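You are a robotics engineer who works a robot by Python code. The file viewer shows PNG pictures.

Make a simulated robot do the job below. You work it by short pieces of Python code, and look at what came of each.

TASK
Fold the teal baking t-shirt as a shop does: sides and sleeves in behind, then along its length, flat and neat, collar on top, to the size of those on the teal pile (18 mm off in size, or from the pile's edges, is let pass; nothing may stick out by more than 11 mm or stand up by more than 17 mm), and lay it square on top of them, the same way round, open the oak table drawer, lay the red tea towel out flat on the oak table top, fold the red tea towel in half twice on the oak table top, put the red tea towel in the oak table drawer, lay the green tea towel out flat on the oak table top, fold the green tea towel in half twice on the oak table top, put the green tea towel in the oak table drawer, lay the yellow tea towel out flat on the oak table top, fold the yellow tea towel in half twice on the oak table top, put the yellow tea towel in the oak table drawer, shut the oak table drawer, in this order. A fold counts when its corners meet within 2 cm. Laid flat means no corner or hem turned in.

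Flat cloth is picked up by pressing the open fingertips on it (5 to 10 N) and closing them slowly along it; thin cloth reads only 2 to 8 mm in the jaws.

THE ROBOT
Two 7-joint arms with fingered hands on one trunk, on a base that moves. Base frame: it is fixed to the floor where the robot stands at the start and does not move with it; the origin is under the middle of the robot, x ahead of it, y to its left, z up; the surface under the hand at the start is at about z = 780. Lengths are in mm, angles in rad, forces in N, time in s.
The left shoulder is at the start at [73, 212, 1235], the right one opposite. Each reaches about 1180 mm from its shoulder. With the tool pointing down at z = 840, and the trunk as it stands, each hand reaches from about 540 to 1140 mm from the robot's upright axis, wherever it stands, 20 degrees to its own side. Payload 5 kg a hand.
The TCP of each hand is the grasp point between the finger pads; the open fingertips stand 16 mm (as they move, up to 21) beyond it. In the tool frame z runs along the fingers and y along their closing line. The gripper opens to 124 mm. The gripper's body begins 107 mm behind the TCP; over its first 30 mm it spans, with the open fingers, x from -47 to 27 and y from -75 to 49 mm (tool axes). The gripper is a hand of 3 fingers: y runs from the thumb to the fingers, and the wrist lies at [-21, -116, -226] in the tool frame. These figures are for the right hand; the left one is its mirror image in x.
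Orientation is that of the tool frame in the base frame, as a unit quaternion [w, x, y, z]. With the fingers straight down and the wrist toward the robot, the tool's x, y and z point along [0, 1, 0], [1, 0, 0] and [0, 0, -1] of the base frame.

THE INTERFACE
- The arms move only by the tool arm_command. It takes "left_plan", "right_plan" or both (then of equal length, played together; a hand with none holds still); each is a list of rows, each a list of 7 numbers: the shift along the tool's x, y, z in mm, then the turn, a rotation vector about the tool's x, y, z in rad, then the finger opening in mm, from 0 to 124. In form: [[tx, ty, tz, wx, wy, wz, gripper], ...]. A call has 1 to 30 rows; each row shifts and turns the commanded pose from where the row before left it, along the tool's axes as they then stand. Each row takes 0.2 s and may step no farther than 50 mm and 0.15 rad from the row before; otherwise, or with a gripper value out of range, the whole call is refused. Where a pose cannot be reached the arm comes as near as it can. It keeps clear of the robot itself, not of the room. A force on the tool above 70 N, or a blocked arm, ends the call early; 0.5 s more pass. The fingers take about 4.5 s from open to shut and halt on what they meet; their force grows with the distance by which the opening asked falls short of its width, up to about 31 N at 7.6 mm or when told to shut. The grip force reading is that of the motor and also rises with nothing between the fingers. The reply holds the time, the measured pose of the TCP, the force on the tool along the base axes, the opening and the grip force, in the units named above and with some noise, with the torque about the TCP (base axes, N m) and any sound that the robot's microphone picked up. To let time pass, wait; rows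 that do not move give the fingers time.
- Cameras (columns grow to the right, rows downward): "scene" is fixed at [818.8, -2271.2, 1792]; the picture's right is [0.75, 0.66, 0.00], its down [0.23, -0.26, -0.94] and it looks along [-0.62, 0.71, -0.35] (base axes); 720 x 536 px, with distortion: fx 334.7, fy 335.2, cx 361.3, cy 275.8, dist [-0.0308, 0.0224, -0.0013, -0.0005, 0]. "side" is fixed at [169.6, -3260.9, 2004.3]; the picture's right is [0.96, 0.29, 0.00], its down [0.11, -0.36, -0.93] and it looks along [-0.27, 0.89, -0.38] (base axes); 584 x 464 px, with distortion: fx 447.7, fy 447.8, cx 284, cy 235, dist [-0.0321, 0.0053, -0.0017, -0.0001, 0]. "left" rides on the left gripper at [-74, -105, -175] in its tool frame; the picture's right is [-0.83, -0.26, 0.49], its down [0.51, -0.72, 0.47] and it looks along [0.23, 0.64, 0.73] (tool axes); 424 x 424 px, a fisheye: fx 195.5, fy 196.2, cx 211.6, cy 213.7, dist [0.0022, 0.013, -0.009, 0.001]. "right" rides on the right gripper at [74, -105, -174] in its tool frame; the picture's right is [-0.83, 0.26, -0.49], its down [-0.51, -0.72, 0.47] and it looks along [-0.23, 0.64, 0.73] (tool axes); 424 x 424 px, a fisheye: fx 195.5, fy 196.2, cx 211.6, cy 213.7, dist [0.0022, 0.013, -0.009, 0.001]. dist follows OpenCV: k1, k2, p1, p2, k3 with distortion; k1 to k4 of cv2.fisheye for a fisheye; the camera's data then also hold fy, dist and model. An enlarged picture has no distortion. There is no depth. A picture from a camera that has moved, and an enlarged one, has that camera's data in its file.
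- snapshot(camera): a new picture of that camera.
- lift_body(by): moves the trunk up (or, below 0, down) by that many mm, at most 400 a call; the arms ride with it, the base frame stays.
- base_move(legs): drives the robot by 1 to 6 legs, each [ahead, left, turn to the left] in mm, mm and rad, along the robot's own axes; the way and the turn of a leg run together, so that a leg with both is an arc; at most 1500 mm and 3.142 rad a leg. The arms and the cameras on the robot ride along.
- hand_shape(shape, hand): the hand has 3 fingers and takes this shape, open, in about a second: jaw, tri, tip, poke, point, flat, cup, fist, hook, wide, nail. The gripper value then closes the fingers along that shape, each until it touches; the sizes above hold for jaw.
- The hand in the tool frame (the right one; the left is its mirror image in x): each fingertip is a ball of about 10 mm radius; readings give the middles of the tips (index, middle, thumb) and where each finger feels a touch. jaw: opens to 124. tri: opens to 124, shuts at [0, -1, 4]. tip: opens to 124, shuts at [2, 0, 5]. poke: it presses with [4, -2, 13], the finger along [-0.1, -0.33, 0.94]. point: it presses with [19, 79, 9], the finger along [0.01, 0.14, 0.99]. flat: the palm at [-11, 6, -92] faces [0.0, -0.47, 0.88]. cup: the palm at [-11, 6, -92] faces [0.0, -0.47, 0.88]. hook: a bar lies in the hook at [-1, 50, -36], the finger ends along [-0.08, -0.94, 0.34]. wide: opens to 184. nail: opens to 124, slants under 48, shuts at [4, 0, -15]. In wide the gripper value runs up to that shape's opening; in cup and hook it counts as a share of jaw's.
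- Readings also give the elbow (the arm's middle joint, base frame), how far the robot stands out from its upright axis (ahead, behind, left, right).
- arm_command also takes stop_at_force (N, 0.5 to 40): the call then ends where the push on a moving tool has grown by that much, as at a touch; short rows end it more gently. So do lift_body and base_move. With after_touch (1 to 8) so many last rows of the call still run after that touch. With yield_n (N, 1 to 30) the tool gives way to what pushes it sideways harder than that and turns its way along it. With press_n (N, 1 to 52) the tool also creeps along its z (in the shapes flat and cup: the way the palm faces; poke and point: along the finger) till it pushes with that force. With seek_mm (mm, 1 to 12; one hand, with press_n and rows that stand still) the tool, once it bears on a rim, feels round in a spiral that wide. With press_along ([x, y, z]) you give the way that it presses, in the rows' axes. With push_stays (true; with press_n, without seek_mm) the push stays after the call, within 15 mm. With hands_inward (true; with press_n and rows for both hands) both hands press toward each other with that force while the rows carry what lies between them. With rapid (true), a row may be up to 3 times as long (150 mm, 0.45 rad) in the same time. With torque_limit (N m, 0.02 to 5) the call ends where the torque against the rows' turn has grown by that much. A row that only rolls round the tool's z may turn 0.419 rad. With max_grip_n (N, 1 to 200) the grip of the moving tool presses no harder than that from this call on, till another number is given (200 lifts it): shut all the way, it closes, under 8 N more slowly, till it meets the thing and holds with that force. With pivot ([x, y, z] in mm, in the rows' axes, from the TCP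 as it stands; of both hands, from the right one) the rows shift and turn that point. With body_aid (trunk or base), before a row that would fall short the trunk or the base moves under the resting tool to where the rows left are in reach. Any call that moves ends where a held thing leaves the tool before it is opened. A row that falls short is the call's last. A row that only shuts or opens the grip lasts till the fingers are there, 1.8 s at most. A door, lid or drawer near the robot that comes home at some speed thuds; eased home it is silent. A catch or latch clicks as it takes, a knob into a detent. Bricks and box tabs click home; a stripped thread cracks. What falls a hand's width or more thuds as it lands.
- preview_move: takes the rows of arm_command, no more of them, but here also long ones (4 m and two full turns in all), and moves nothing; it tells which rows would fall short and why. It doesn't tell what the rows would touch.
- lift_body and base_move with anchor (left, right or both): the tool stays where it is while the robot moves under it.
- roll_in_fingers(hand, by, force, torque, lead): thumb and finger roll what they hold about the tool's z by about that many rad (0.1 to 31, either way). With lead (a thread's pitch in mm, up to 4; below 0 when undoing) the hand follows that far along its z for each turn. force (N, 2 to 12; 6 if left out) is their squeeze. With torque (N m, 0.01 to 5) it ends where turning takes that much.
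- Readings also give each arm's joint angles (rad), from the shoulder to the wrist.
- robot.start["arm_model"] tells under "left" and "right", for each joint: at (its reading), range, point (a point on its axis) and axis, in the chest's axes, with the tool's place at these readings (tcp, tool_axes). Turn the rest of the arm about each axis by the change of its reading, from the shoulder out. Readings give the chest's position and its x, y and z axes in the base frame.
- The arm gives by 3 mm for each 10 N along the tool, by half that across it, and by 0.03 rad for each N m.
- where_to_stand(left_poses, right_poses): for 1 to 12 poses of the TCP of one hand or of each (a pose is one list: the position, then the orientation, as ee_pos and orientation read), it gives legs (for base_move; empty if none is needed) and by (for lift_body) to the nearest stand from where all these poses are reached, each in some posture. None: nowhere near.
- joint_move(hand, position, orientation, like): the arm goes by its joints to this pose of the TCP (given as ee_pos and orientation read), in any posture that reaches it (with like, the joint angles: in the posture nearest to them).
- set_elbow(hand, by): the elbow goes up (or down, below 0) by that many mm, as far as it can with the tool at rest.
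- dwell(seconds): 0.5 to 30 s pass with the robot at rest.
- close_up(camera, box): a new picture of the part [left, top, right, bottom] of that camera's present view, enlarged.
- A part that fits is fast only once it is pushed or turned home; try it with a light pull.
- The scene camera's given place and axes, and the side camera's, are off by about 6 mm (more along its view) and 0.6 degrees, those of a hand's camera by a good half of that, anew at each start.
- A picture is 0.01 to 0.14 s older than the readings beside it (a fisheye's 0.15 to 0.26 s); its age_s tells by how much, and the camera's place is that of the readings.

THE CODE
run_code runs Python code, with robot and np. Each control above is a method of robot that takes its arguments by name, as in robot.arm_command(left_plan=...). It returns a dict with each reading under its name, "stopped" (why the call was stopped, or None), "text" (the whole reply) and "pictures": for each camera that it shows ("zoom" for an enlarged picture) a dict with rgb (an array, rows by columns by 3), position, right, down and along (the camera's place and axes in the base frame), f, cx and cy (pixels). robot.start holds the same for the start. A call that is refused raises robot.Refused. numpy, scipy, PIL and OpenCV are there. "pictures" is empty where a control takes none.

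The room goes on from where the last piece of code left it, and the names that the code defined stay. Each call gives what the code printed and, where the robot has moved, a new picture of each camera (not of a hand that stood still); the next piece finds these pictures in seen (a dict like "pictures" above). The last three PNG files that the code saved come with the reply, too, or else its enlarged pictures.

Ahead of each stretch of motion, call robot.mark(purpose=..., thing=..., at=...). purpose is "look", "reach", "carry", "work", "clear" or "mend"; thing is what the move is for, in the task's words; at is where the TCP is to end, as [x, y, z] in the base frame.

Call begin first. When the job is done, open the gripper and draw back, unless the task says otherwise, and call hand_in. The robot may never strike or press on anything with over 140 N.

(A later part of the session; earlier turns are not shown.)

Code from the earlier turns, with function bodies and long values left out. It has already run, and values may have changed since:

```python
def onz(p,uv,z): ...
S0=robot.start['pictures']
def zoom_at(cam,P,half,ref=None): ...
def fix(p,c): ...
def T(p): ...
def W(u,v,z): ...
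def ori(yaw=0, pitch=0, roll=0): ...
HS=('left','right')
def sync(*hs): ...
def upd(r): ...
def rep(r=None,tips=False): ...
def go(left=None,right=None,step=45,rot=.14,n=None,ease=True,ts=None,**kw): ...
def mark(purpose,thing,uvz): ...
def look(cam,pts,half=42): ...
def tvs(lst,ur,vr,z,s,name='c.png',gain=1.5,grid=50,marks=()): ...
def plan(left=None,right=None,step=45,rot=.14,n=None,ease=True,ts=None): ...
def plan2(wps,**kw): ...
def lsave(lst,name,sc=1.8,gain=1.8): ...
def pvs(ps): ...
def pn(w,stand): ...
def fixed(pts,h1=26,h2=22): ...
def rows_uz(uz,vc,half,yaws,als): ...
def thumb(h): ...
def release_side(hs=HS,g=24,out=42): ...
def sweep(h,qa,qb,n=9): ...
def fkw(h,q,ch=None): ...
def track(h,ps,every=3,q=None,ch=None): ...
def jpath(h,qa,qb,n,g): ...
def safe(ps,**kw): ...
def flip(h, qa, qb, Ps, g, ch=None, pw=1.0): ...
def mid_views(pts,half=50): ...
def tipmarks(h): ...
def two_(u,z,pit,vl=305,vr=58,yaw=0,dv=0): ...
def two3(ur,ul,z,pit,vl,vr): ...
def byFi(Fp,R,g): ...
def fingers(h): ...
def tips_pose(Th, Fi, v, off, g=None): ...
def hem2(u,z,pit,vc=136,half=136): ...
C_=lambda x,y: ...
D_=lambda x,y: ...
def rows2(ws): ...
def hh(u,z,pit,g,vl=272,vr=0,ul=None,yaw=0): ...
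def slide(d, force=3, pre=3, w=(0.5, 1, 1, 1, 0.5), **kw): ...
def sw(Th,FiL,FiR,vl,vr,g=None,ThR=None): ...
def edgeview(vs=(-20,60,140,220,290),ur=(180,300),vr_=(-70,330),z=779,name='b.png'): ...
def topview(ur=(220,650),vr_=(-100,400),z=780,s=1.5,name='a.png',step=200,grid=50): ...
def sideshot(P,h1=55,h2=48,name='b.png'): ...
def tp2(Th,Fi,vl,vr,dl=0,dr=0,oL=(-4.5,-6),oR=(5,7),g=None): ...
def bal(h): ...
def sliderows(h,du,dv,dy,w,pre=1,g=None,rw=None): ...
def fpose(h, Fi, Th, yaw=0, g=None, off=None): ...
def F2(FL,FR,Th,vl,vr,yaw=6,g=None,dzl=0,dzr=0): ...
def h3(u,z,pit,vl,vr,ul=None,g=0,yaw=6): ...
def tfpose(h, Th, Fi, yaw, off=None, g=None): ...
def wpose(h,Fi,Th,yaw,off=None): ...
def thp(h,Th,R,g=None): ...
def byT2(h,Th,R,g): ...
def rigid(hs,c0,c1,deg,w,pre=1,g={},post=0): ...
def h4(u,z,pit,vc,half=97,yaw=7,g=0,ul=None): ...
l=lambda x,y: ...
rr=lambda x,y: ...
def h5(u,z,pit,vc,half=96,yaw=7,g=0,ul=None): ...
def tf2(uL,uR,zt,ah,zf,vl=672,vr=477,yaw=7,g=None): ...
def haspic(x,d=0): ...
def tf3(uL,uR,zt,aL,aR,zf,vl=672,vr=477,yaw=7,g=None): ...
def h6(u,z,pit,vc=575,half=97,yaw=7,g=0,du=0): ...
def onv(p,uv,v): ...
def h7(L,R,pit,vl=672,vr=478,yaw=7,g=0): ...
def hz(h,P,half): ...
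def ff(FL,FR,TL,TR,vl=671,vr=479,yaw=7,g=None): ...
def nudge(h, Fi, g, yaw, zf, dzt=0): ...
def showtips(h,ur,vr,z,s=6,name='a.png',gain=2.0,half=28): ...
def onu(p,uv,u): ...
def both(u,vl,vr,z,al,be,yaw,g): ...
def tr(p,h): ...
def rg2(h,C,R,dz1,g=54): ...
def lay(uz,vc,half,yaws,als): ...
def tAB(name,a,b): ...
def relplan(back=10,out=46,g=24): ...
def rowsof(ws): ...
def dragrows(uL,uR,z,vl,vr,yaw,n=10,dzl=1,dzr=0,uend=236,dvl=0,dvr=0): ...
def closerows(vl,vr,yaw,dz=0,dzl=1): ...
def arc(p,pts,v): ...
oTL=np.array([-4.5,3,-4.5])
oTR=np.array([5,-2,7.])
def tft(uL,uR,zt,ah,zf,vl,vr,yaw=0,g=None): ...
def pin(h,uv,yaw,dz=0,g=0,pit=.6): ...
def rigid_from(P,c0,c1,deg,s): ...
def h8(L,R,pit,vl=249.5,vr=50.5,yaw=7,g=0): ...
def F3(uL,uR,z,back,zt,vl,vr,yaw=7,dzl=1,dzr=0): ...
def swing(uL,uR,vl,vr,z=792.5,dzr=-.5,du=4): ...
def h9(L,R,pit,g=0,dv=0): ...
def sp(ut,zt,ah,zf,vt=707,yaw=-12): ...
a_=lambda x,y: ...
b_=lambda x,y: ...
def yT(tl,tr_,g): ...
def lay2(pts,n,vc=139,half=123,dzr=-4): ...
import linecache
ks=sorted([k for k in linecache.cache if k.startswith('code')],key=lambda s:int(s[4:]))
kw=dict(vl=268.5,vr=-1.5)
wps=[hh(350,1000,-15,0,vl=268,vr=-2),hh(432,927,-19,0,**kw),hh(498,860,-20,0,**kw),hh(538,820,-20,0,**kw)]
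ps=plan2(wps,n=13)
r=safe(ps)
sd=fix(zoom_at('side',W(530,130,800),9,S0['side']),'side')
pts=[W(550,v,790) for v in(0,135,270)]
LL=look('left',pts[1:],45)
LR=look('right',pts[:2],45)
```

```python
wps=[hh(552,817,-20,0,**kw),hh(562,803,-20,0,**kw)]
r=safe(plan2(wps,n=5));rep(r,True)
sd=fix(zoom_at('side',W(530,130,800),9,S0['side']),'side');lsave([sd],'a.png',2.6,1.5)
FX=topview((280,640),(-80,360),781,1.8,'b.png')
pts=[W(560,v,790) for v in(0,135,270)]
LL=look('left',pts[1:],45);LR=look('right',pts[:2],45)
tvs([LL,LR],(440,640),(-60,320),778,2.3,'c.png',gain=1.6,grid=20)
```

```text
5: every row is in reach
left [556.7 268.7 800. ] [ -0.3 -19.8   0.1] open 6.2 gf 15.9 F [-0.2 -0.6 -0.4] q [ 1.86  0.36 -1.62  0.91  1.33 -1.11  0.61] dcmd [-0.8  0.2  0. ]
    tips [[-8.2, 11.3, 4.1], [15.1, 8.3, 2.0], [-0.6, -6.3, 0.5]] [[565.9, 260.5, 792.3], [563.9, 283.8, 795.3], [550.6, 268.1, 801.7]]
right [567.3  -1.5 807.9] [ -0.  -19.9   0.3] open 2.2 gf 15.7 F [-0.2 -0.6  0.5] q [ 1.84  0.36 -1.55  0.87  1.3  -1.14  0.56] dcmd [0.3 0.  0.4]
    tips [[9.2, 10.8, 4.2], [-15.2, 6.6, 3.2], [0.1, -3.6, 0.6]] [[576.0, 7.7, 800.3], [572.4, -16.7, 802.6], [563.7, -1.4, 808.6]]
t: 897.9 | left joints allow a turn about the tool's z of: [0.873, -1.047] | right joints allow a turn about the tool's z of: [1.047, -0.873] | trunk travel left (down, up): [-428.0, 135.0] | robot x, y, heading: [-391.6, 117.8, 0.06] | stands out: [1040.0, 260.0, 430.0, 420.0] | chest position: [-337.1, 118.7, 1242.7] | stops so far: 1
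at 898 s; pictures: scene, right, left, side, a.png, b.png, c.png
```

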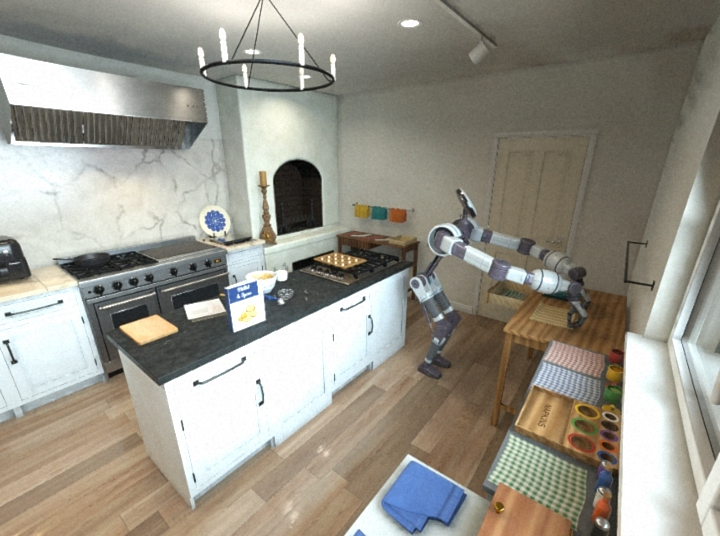

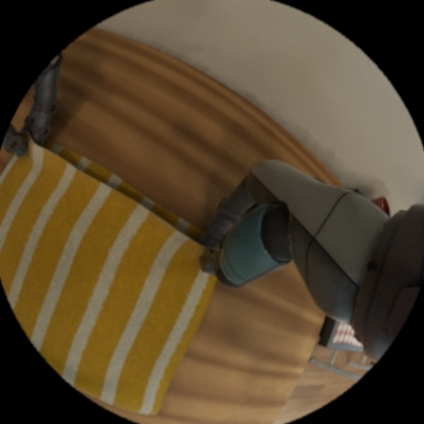

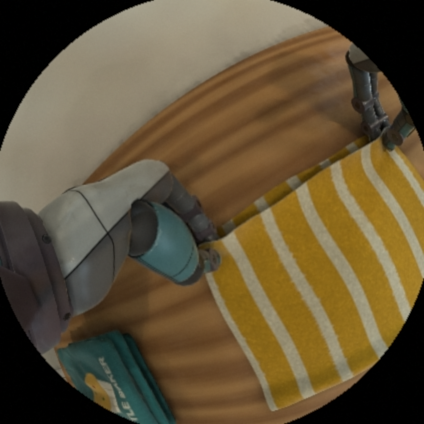

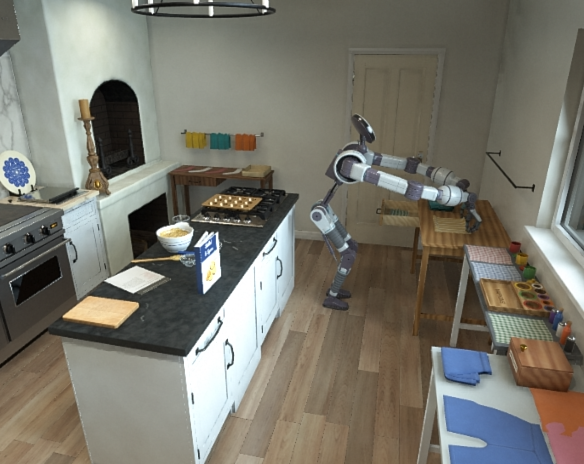

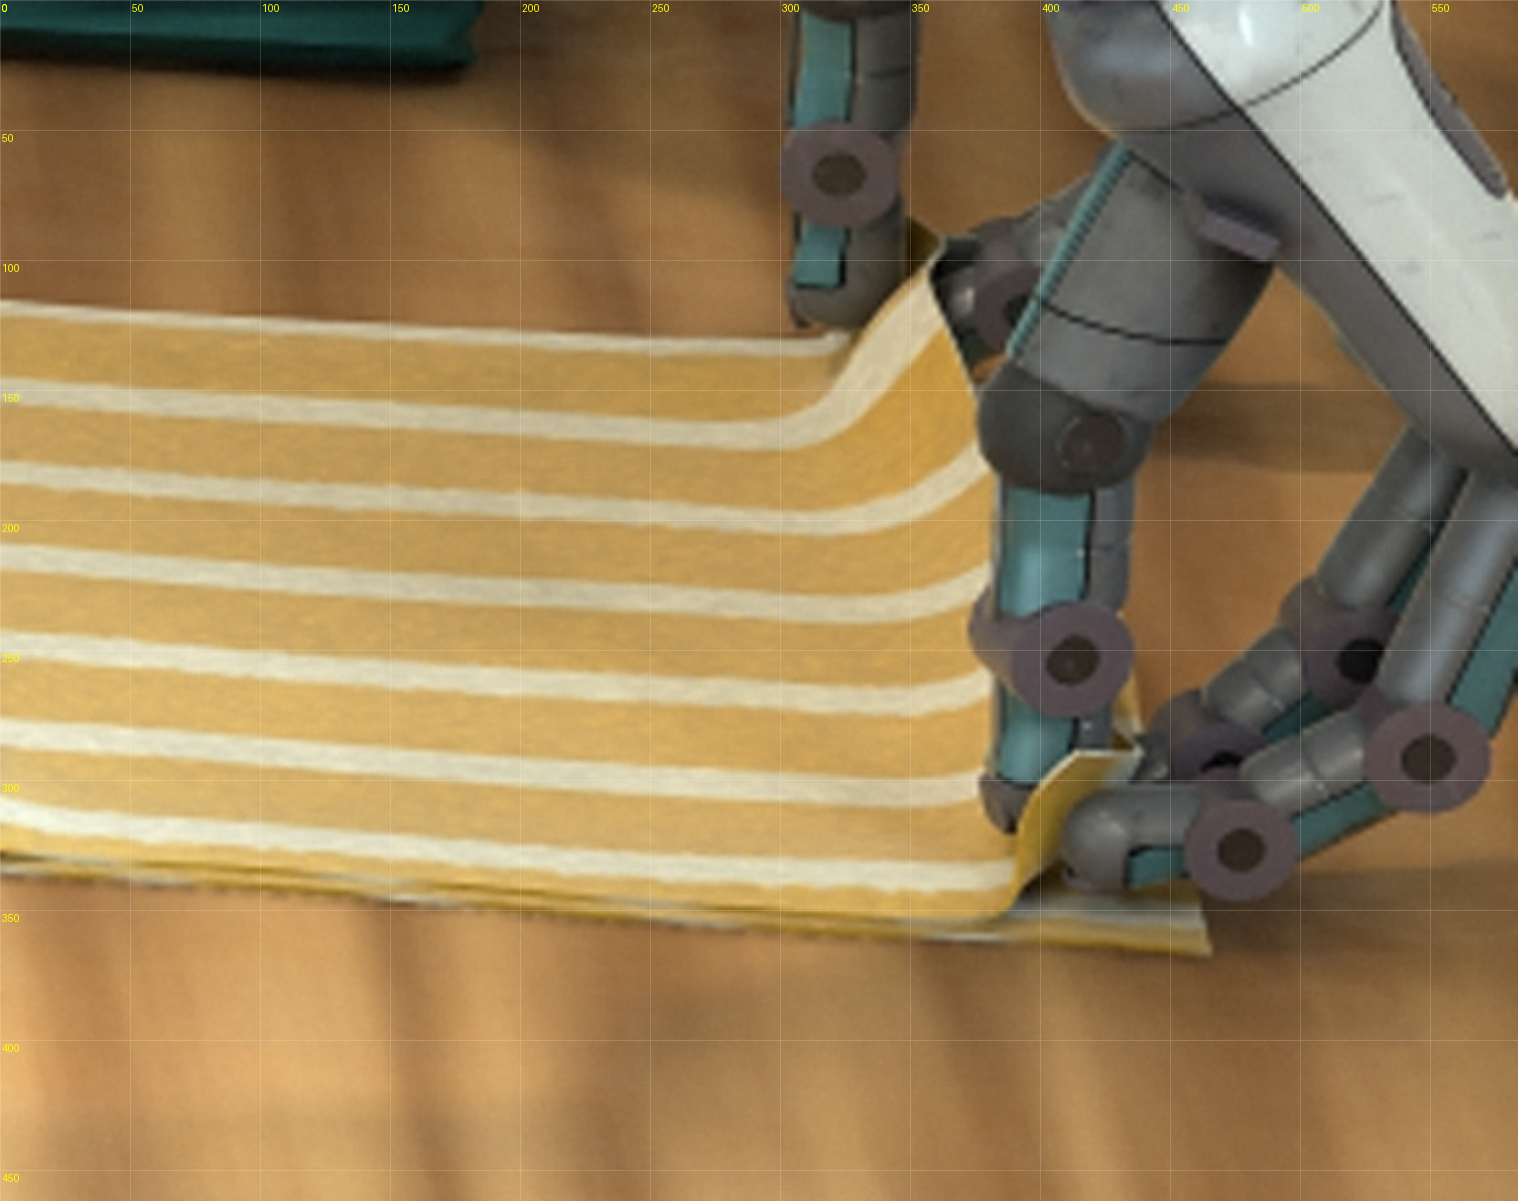

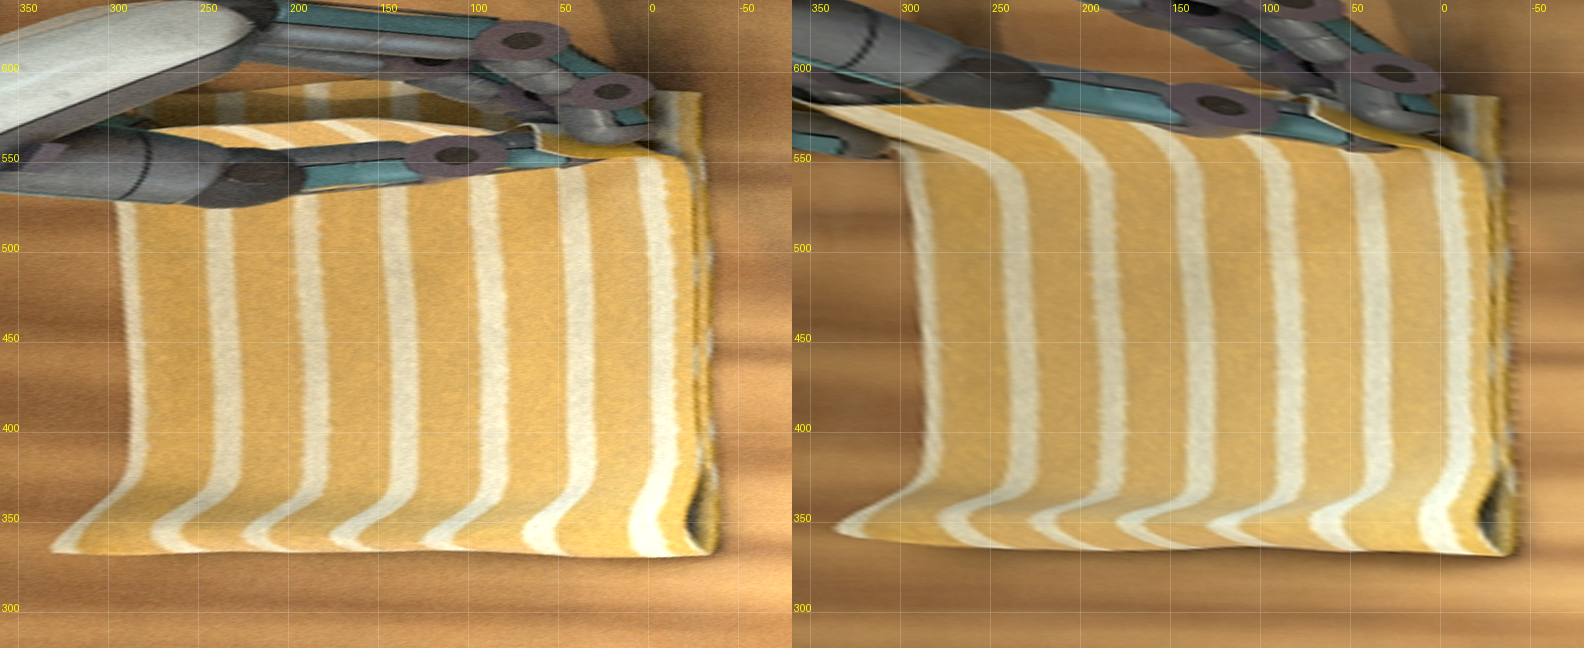

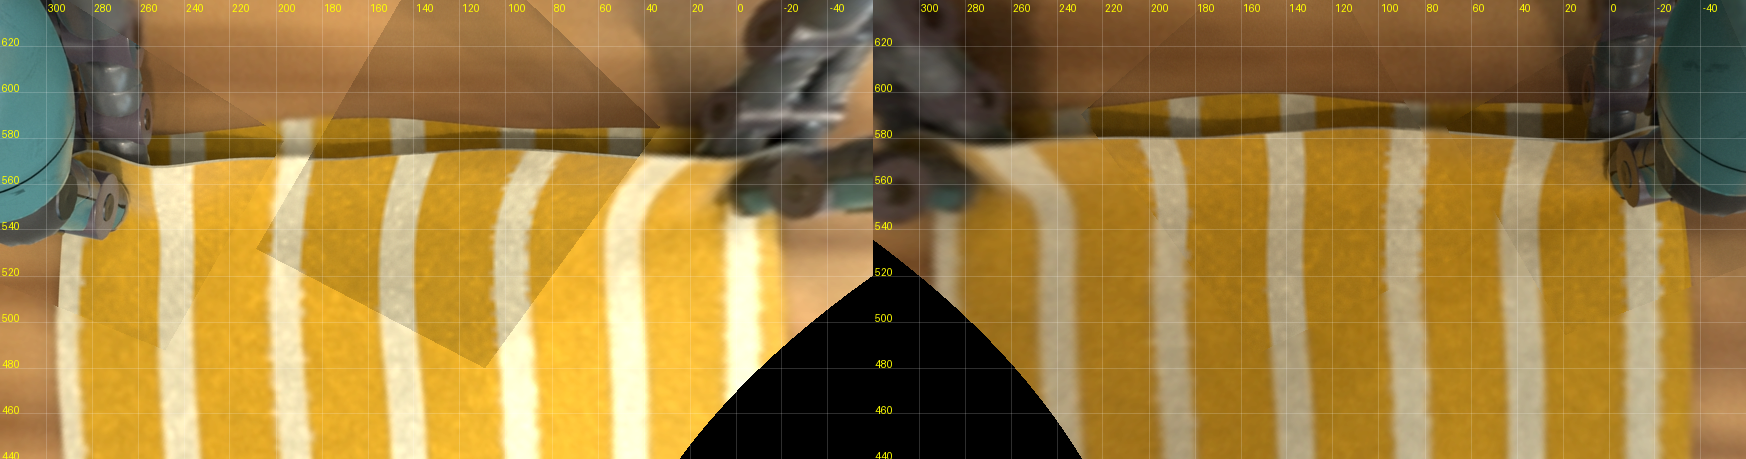

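```python
arc(sd,[(340,354),(380,353),(391,345),(398,312),(414,290)],-25)
arc(sd,[(280,131),(318,130),(335,115),(345,98),(349,84)],289)
arc(sd,[(250,165),(300,167),(322,155),(340,128),(362,103)],240)
print(thumb('left')-oTL,thumb('right')-oTR)
```

```text
[[531.0, 780.0], [549.0, 782.0], [553.0, 787.0], [554.0, 804.0], [559.0, 816.0]] lands at 585
[[537.0, 783.0], [556.0, 785.0], [563.0, 794.0], [566.0, 804.0], [567.0, 812.0]] lands at 585
[[517.0, 780.0], [542.0, 781.0], [552.0, 788.0], [558.0, 804.0], [567.0, 818.0]] lands at 588
[555.06237768 265.14511644 806.16106676] [5.58695143e+02 6.33887755e-01 8.01560205e+02]
at 898 s; pictures: none, as the robot has not moved
```

```python
wps=[tft(555,557.5,800,30,793,265,0.5),tft(556,558.5,796,48,793,265,0.5),tft(556,558.5,793.5,62,794,265,0.5)]
ps=plan2(wps,n=10)
mark('clear','yellow tea towel',wps[-1]['right'][0])
r=safe(ps);rep(r)
sd=fix(zoom_at('side',W(560,130,800),9,S0['side']),'side');lsave([sd],'a.png',2.2,1.5)
FX=topview((280,640),(-80,360),781,1.8,'b.png')
pts=[W(570,v,790) for v in(0,135,270)]
LL=look('left',pts[1:],45);LR=look('right',pts[:2],45)
tvs([LL,LR],(460,640),(-60,320),778,2.3,'c.png',gain=1.6,grid=20)
```

```text
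10: every row is in reach
left [581.9 267.8 793.3] [0.1 0.3 0.2] open 37.3 gf 0.0 F [-0.5 -0.5 -0.5] q [ 1.86  0.47 -1.71  1.16  0.94 -0.85  0.99] dcmd [-0.6 -0.2 -0.1]
right [594.7  -1.8 805. ] [-0.   0.5  0.3] open 38.2 gf 0.0 F [-0.3 -0.4  0.2] q [ 1.83  0.48 -1.62  1.13  0.94 -0.87  0.91] dcmd [ 0.2 -0.3  0.1]
t: 900.4 | left joints allow a turn about the tool's z of: [1.396, -1.571] | right joints allow a turn about the tool's z of: [1.396, -1.222] | trunk travel left (down, up): [-428.0, 135.0] | robot x, y, heading: [-391.6, 117.8, 0.06] | stands out: [1050.0, 260.0, 480.0, 480.0] | chest position: [-337.4, 118.2, 1243.9] | stops so far: 1
at 900 s; pictures: scene, right, left, side, a.png, b.png, c.png
```

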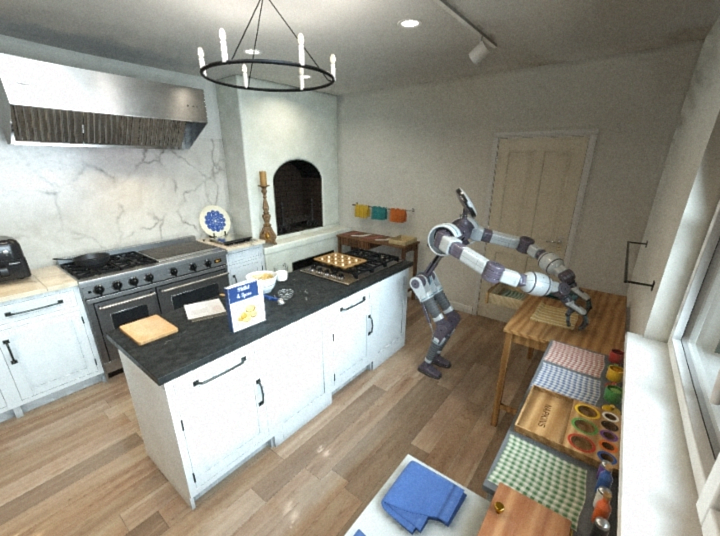

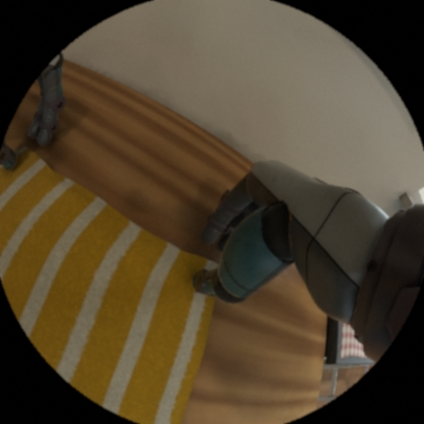

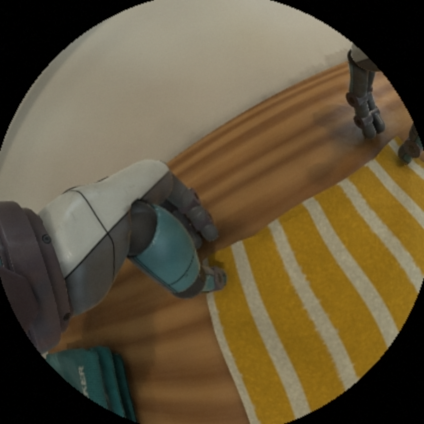

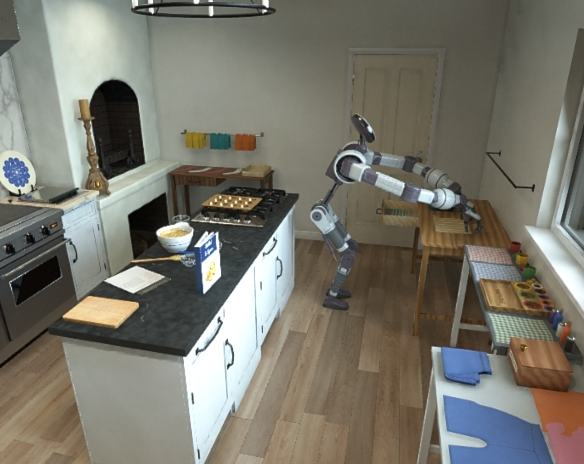

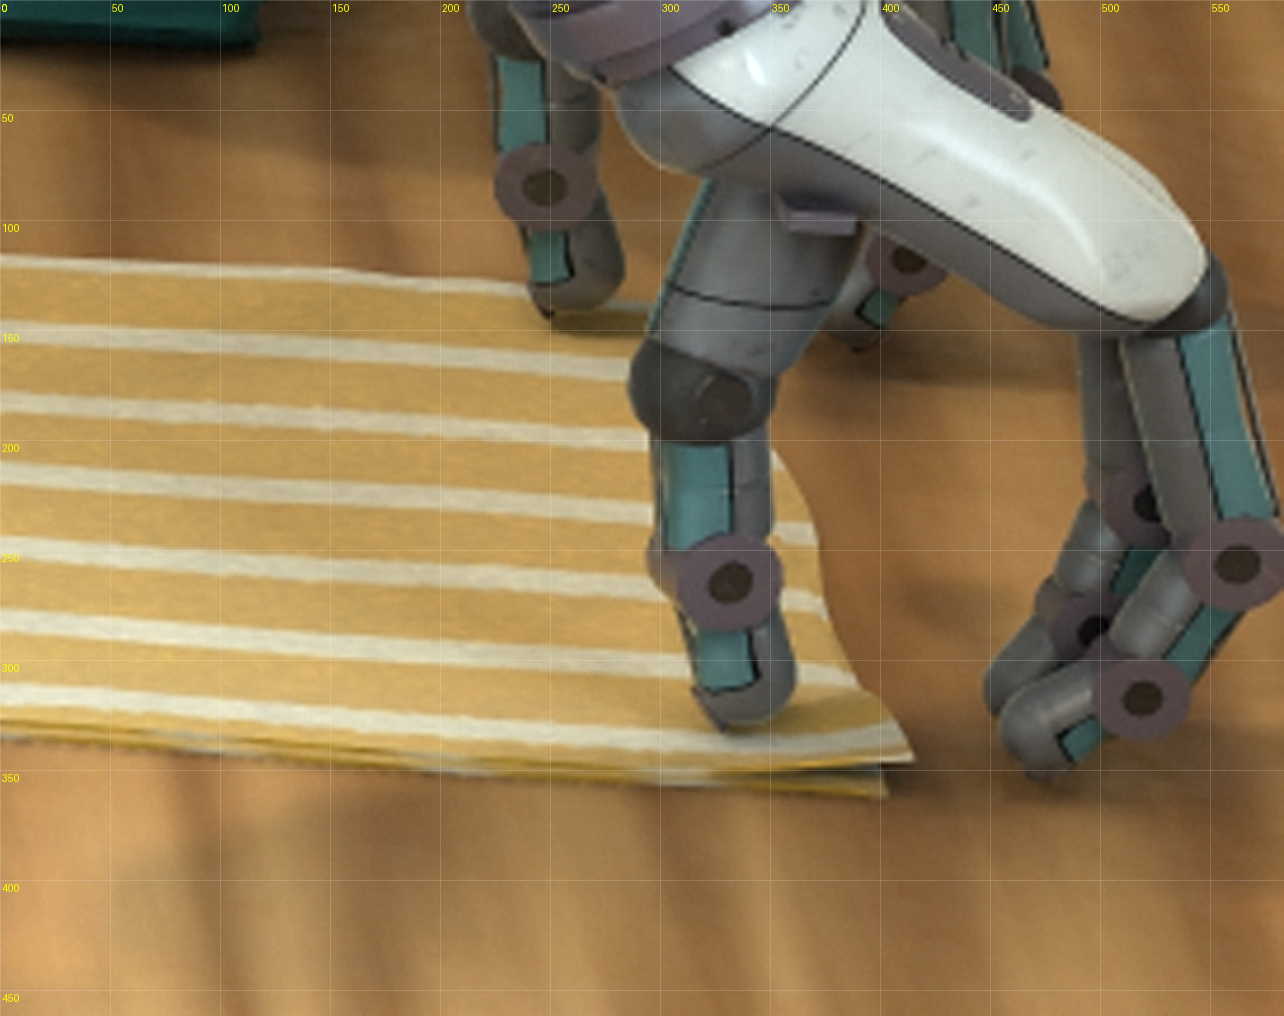

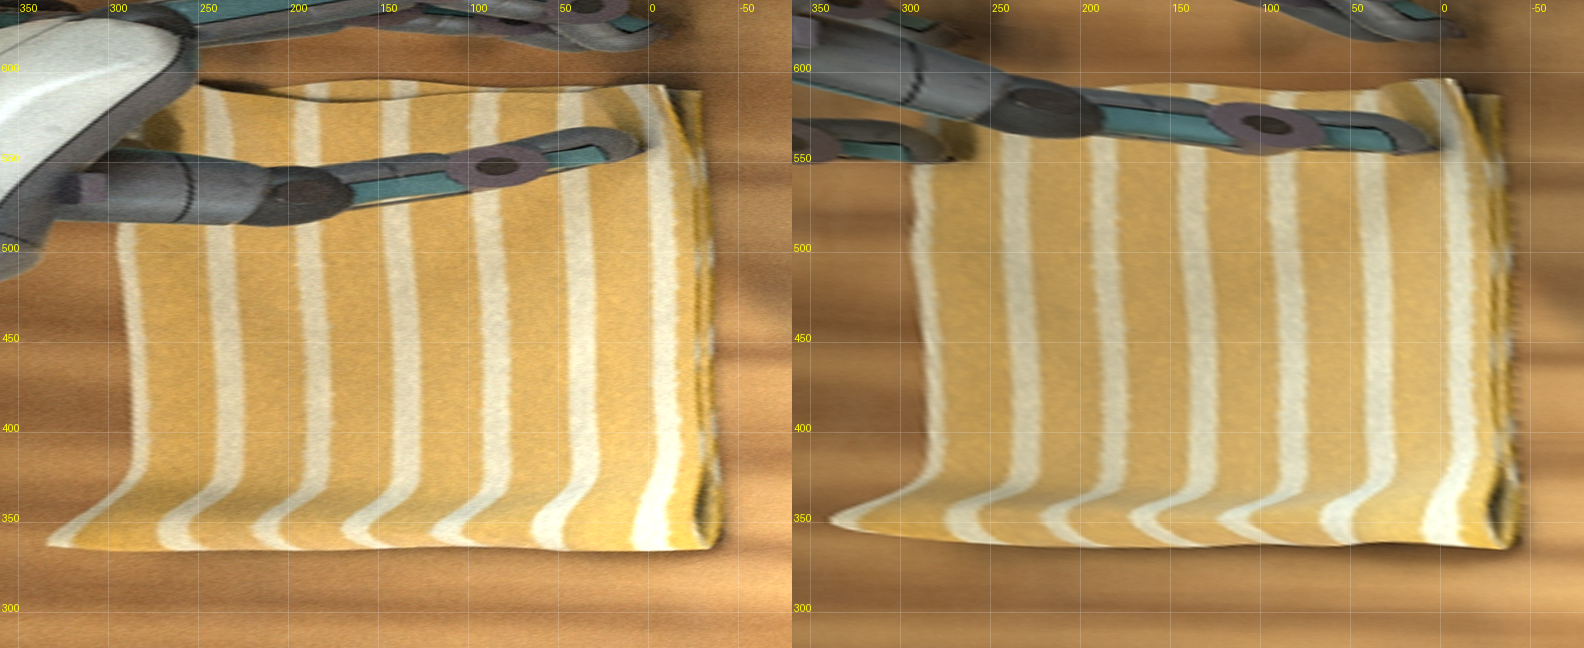

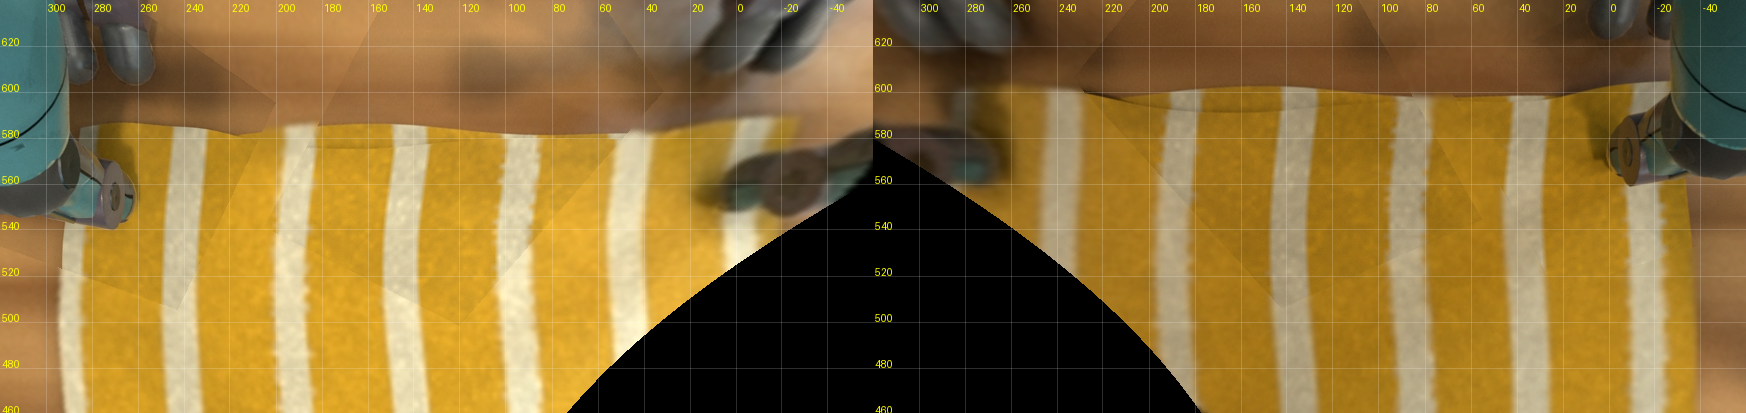

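```python
sync()
c0=np.array([462,130.]);c1=np.array([403,140.])
Apin=c0+[97,120];Bpin=c0+[-100,-120]
wl=[((579,266,816),(-8,0,0),30),pin('left',Apin,-44,22)]
wr=[((586,4,829),(0,0,0),30),((440,86,845),(0,-5,0),10),(byFi((341,128,820),ori(0,-8,0),0))]
ps=plan(left=wl,right=wr,n=11)
for h in HS: track(h,ps[h],5)
mark('reach','yellow tea towel',wr[-1][0])
r=safe(ps);rep(r,True)
FX=topview((280,640),(-80,360),781,1.8,'a.png')
A,B=sideshot((440,130,790),32,28)
```

```text
l [572. 262. 816.] [-21.   0.  -0.] [ 1.84  0.52 -1.62  1.17  1.19 -0.74  0.44] 0 [ 110.  560. 1140.]
    l [556. 254. 812.] [-42.   1.  -0.] [ 1.76  0.53 -1.48  1.11  1.51 -0.76 -0.22] 0 [ 100.  560. 1110.]
    l [555. 253. 812.] [-44.   1.   0.] [ 1.75  0.52 -1.46  1.1   1.52 -0.78 -0.27] 0 [ 100.  560. 1110.]
    r [487.  62. 844.] [-0. -4.  0.] [ 1.84  0.56 -1.59  1.5   0.88 -1.12  1.11] 0 [ 100. -290. 1150.]
    r [342. 124. 829.] [ 0. -8.  0.] [ 1.79  0.58 -1.6   1.83  0.81 -1.33  1.36] 0 [  90. -300. 1130.]
    r [332. 128. 826.] [ 0. -8.  0.] [ 1.78  0.58 -1.6   1.85  0.81 -1.34  1.38] 0 [  90. -300. 1120.]
11: every row is in reach
left [553.8 253.5 811.4] [-44.2   0.8   0. ] open 0.0 gf 10.4 F [-0.7 -0.7 -0.7] q [ 1.81  0.53 -1.57  1.11  1.6  -0.72 -0.27] dcmd [-0.7  0.5 -0.1]
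    tips [[-7.9, 6.0, 5.8], [15.6, 6.0, 5.2], [0.0, -9.2, 4.1]] [[552.6, 243.6, 805.7], [569.0, 260.4, 806.3], [547.2, 259.8, 807.2]]
right [331.5 128.  825.9] [-0.1 -7.8 -0.3] open 0.0 gf 12.3 F [-0.1 -0.4  0.3] q [ 1.85  0.57 -1.68  1.85  0.83 -1.31  1.42] dcmd [-0.3  0.  -0.2]
    tips [[9.0, 7.5, 4.7], [-15.0, 6.1, 4.8], [0.5, -9.2, 4.2]] [[338.3, 137.0, 820.2], [336.8, 113.0, 820.4], [321.8, 128.5, 823.0]]
t: 903.0 | left joints allow a turn about the tool's z of: [0.873, -2.618] | right joints allow a turn about the tool's z of: [1.92, -3.84] | trunk travel left (down, up): [-428.0, 135.0] | robot x, y, heading: [-391.6, 117.8, 0.06] | stands out: [1000.0, 260.0, 500.0, 520.0] | chest position: [-337.2, 118.4, 1243.2] | stops so far: 1
at 903 s; pictures: scene, right, left, side, a.png, b.png
```

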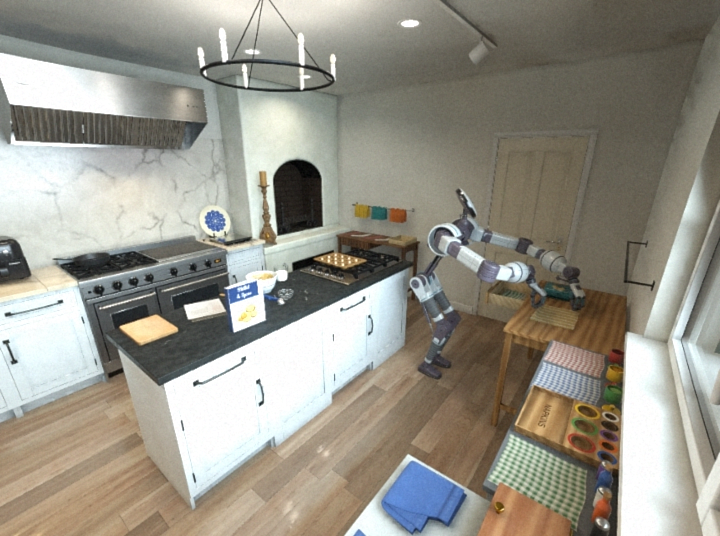

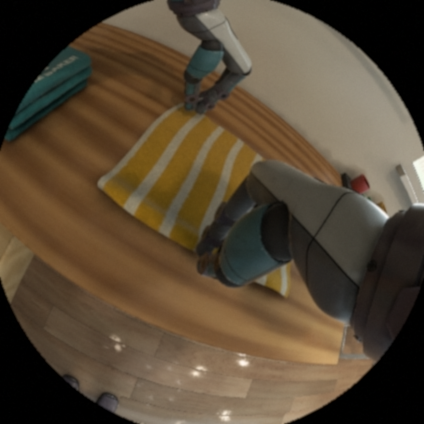

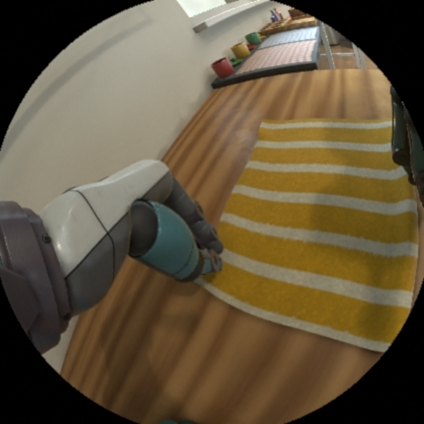

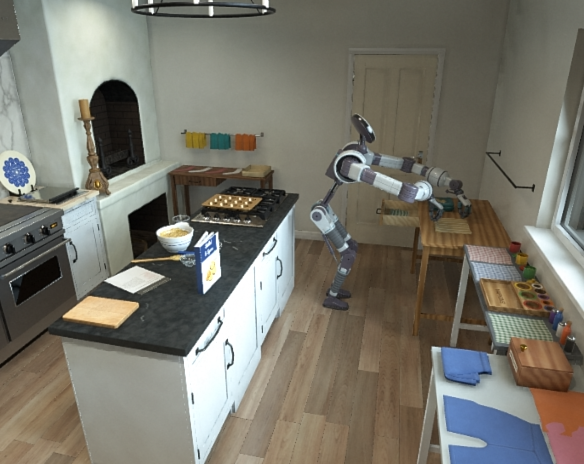

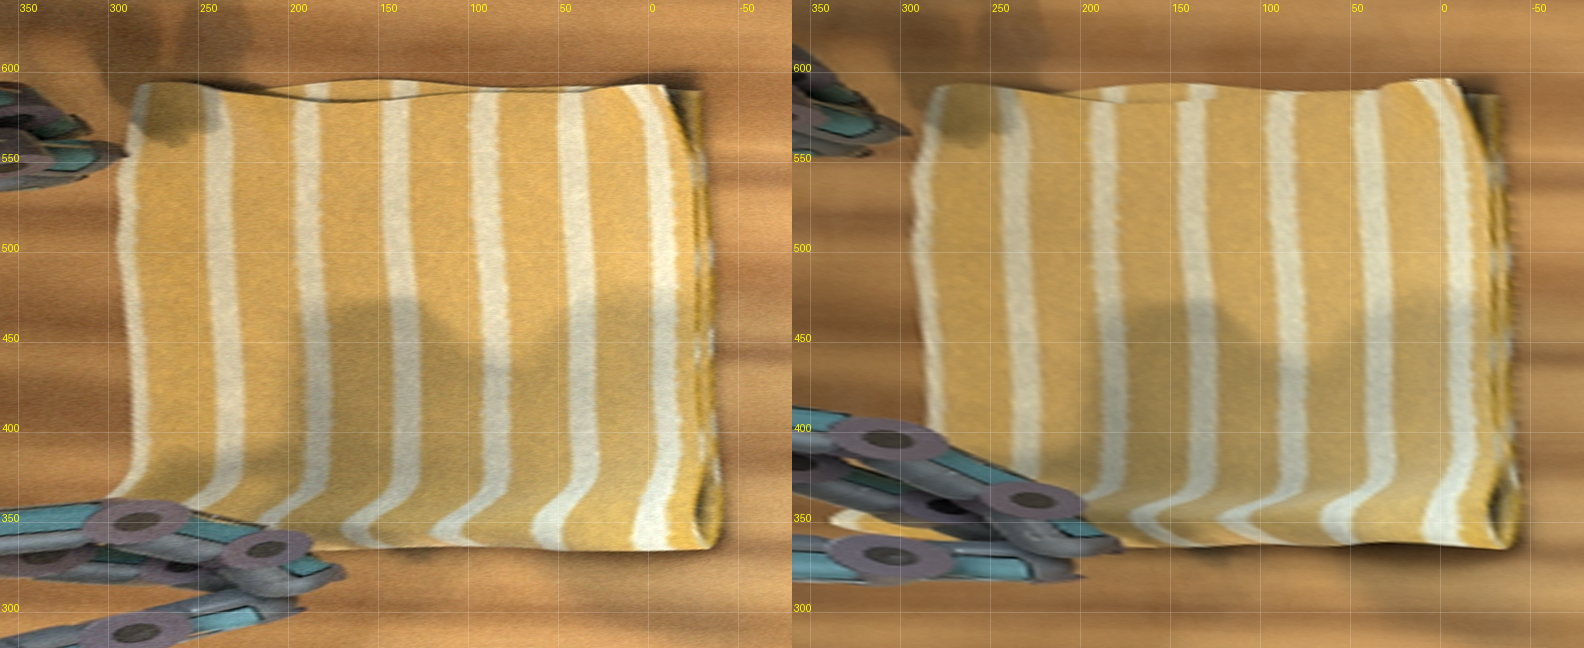

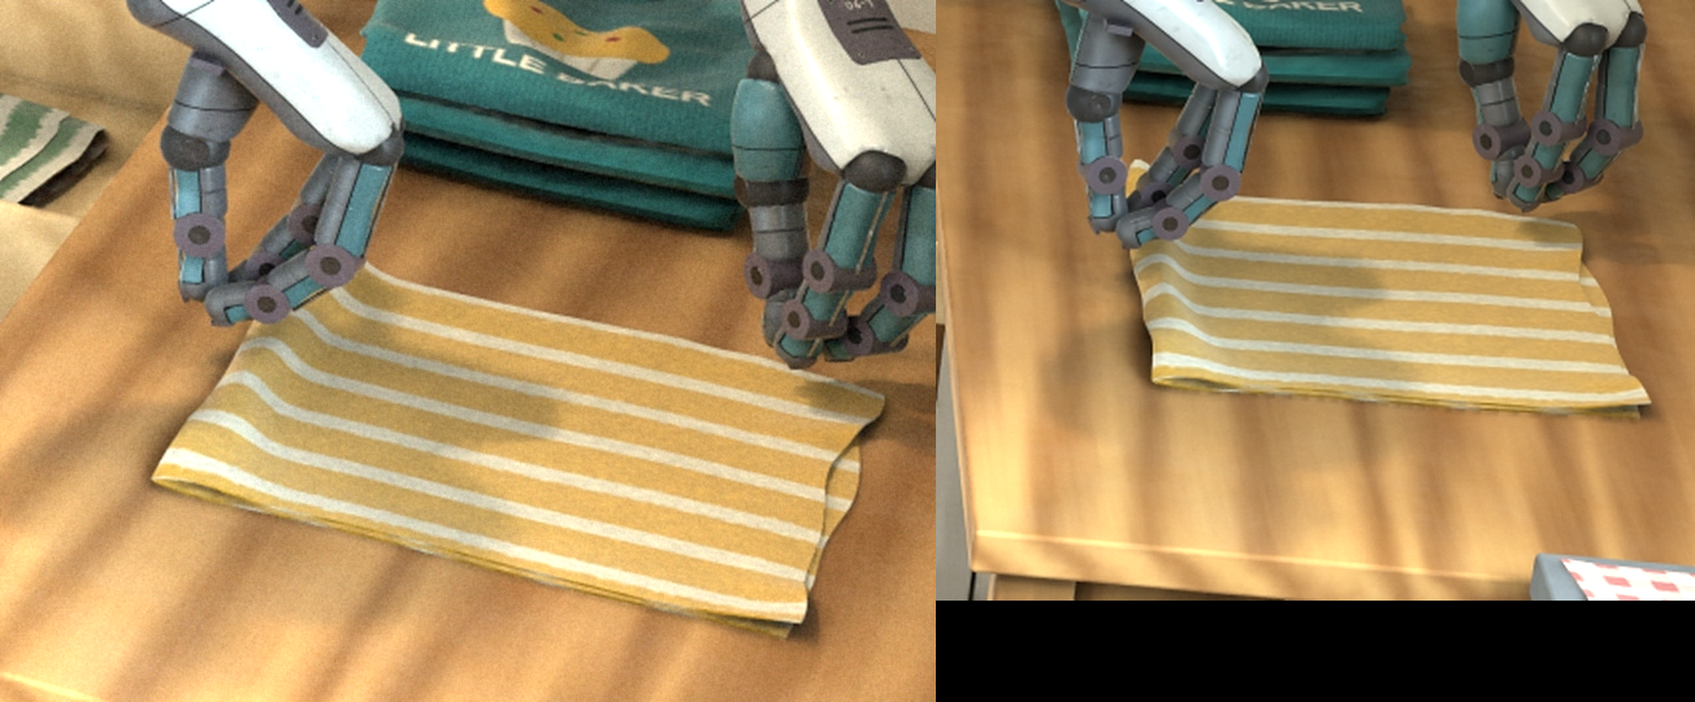

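```python
mark('work','yellow tea towel',(338,128,800))
go(right=[((338,128,803),(0,-8,0),0)],n=3,ease=False)
r=upd(robot.arm_command(right_plan=[[0,0,0,0,0,0,0]]*6,press_n=9));sync('right');rep(r,True)
A,B=sideshot((360,130,790),20,18,name='c.png')
P0={'left':pin('left',Apin,-44),'right':pin('right',Bpin,-44)}
mark('reach','yellow tea towel',P0['right'][0])
ps=plan(right=[((339,126,826),(0,-6,0),0),((353,66,832),(-22,-2,0),0),pin('right',Bpin,-44,20)],step=35)
safe(ps);rep()
FX=topview((220,680),(-120,400),782,1.5)
A,B=sideshot((400,100,800),32,28)
```

```text
left [553.5 253.4 811.8] [-44.1   0.8   0. ] open 0.0 gf 2.9 F [-0.3 -0.6 -0.6] q [ 1.81  0.53 -1.57  1.11  1.6  -0.72 -0.27] dcmd [-1.   0.4  0.3]
    tips [[-9.3, 5.9, 4.8], [16.6, 5.2, 4.1], [1.4, -9.3, 2.8]] [[551.3, 242.5, 807.1], [568.8, 261.6, 807.8], [547.8, 260.8, 808.9]]
right [337.7 128.2 799.7] [-0.2 -7.5 -0. ] open 0.0 gf 16.4 F [ 1.4 -1.9  8.2] q [ 1.81  0.56 -1.69  1.81  0.79 -1.27  1.42] dcmd [0. 0. 0.]
    tips [[8.8, 4.2, 5.2], [-14.7, 2.2, 3.2], [-0.6, -6.8, 3.6]] [[341.2, 137.0, 794.0], [339.4, 113.5, 796.2], [330.5, 127.6, 797.0]]
t: 905.7 | left_mean force: [-0.38, -0.53, -0.68] | right_mean force: [0.96, -1.63, 7.21] | right joints allow a turn about the tool's z of: [1.745, -3.84] | trunk travel left (down, up): [-428.0, 135.0] | robot x, y, heading: [-391.6, 117.8, 0.06] | stands out: [1000.0, 260.0, 500.0, 520.0] | chest position: [-337.7, 118.4, 1243.0] | stops so far: 1
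8: every row is in reach
left [553.9 253.6 811.6] [-44.1   0.8   0. ] open 0.0 gf 2.9 F [-0.3 -0.4 -0.4] q [ 1.81  0.53 -1.57  1.11  1.6  -0.72 -0.27] dcmd [-0.6  0.6  0.1]
right [366.6   8.  816.7] [-43.7   0.7  -0.2] open 0.0 gf 3.6 F [-0.2 -0.4  0.3] q [ 1.78  0.62 -1.63  1.8   0.7  -1.69  1.99] dcmd [-0.4 -0.  -3.8]
at 909 s; pictures: scene, right, side, c.png, a.png, b.png
```

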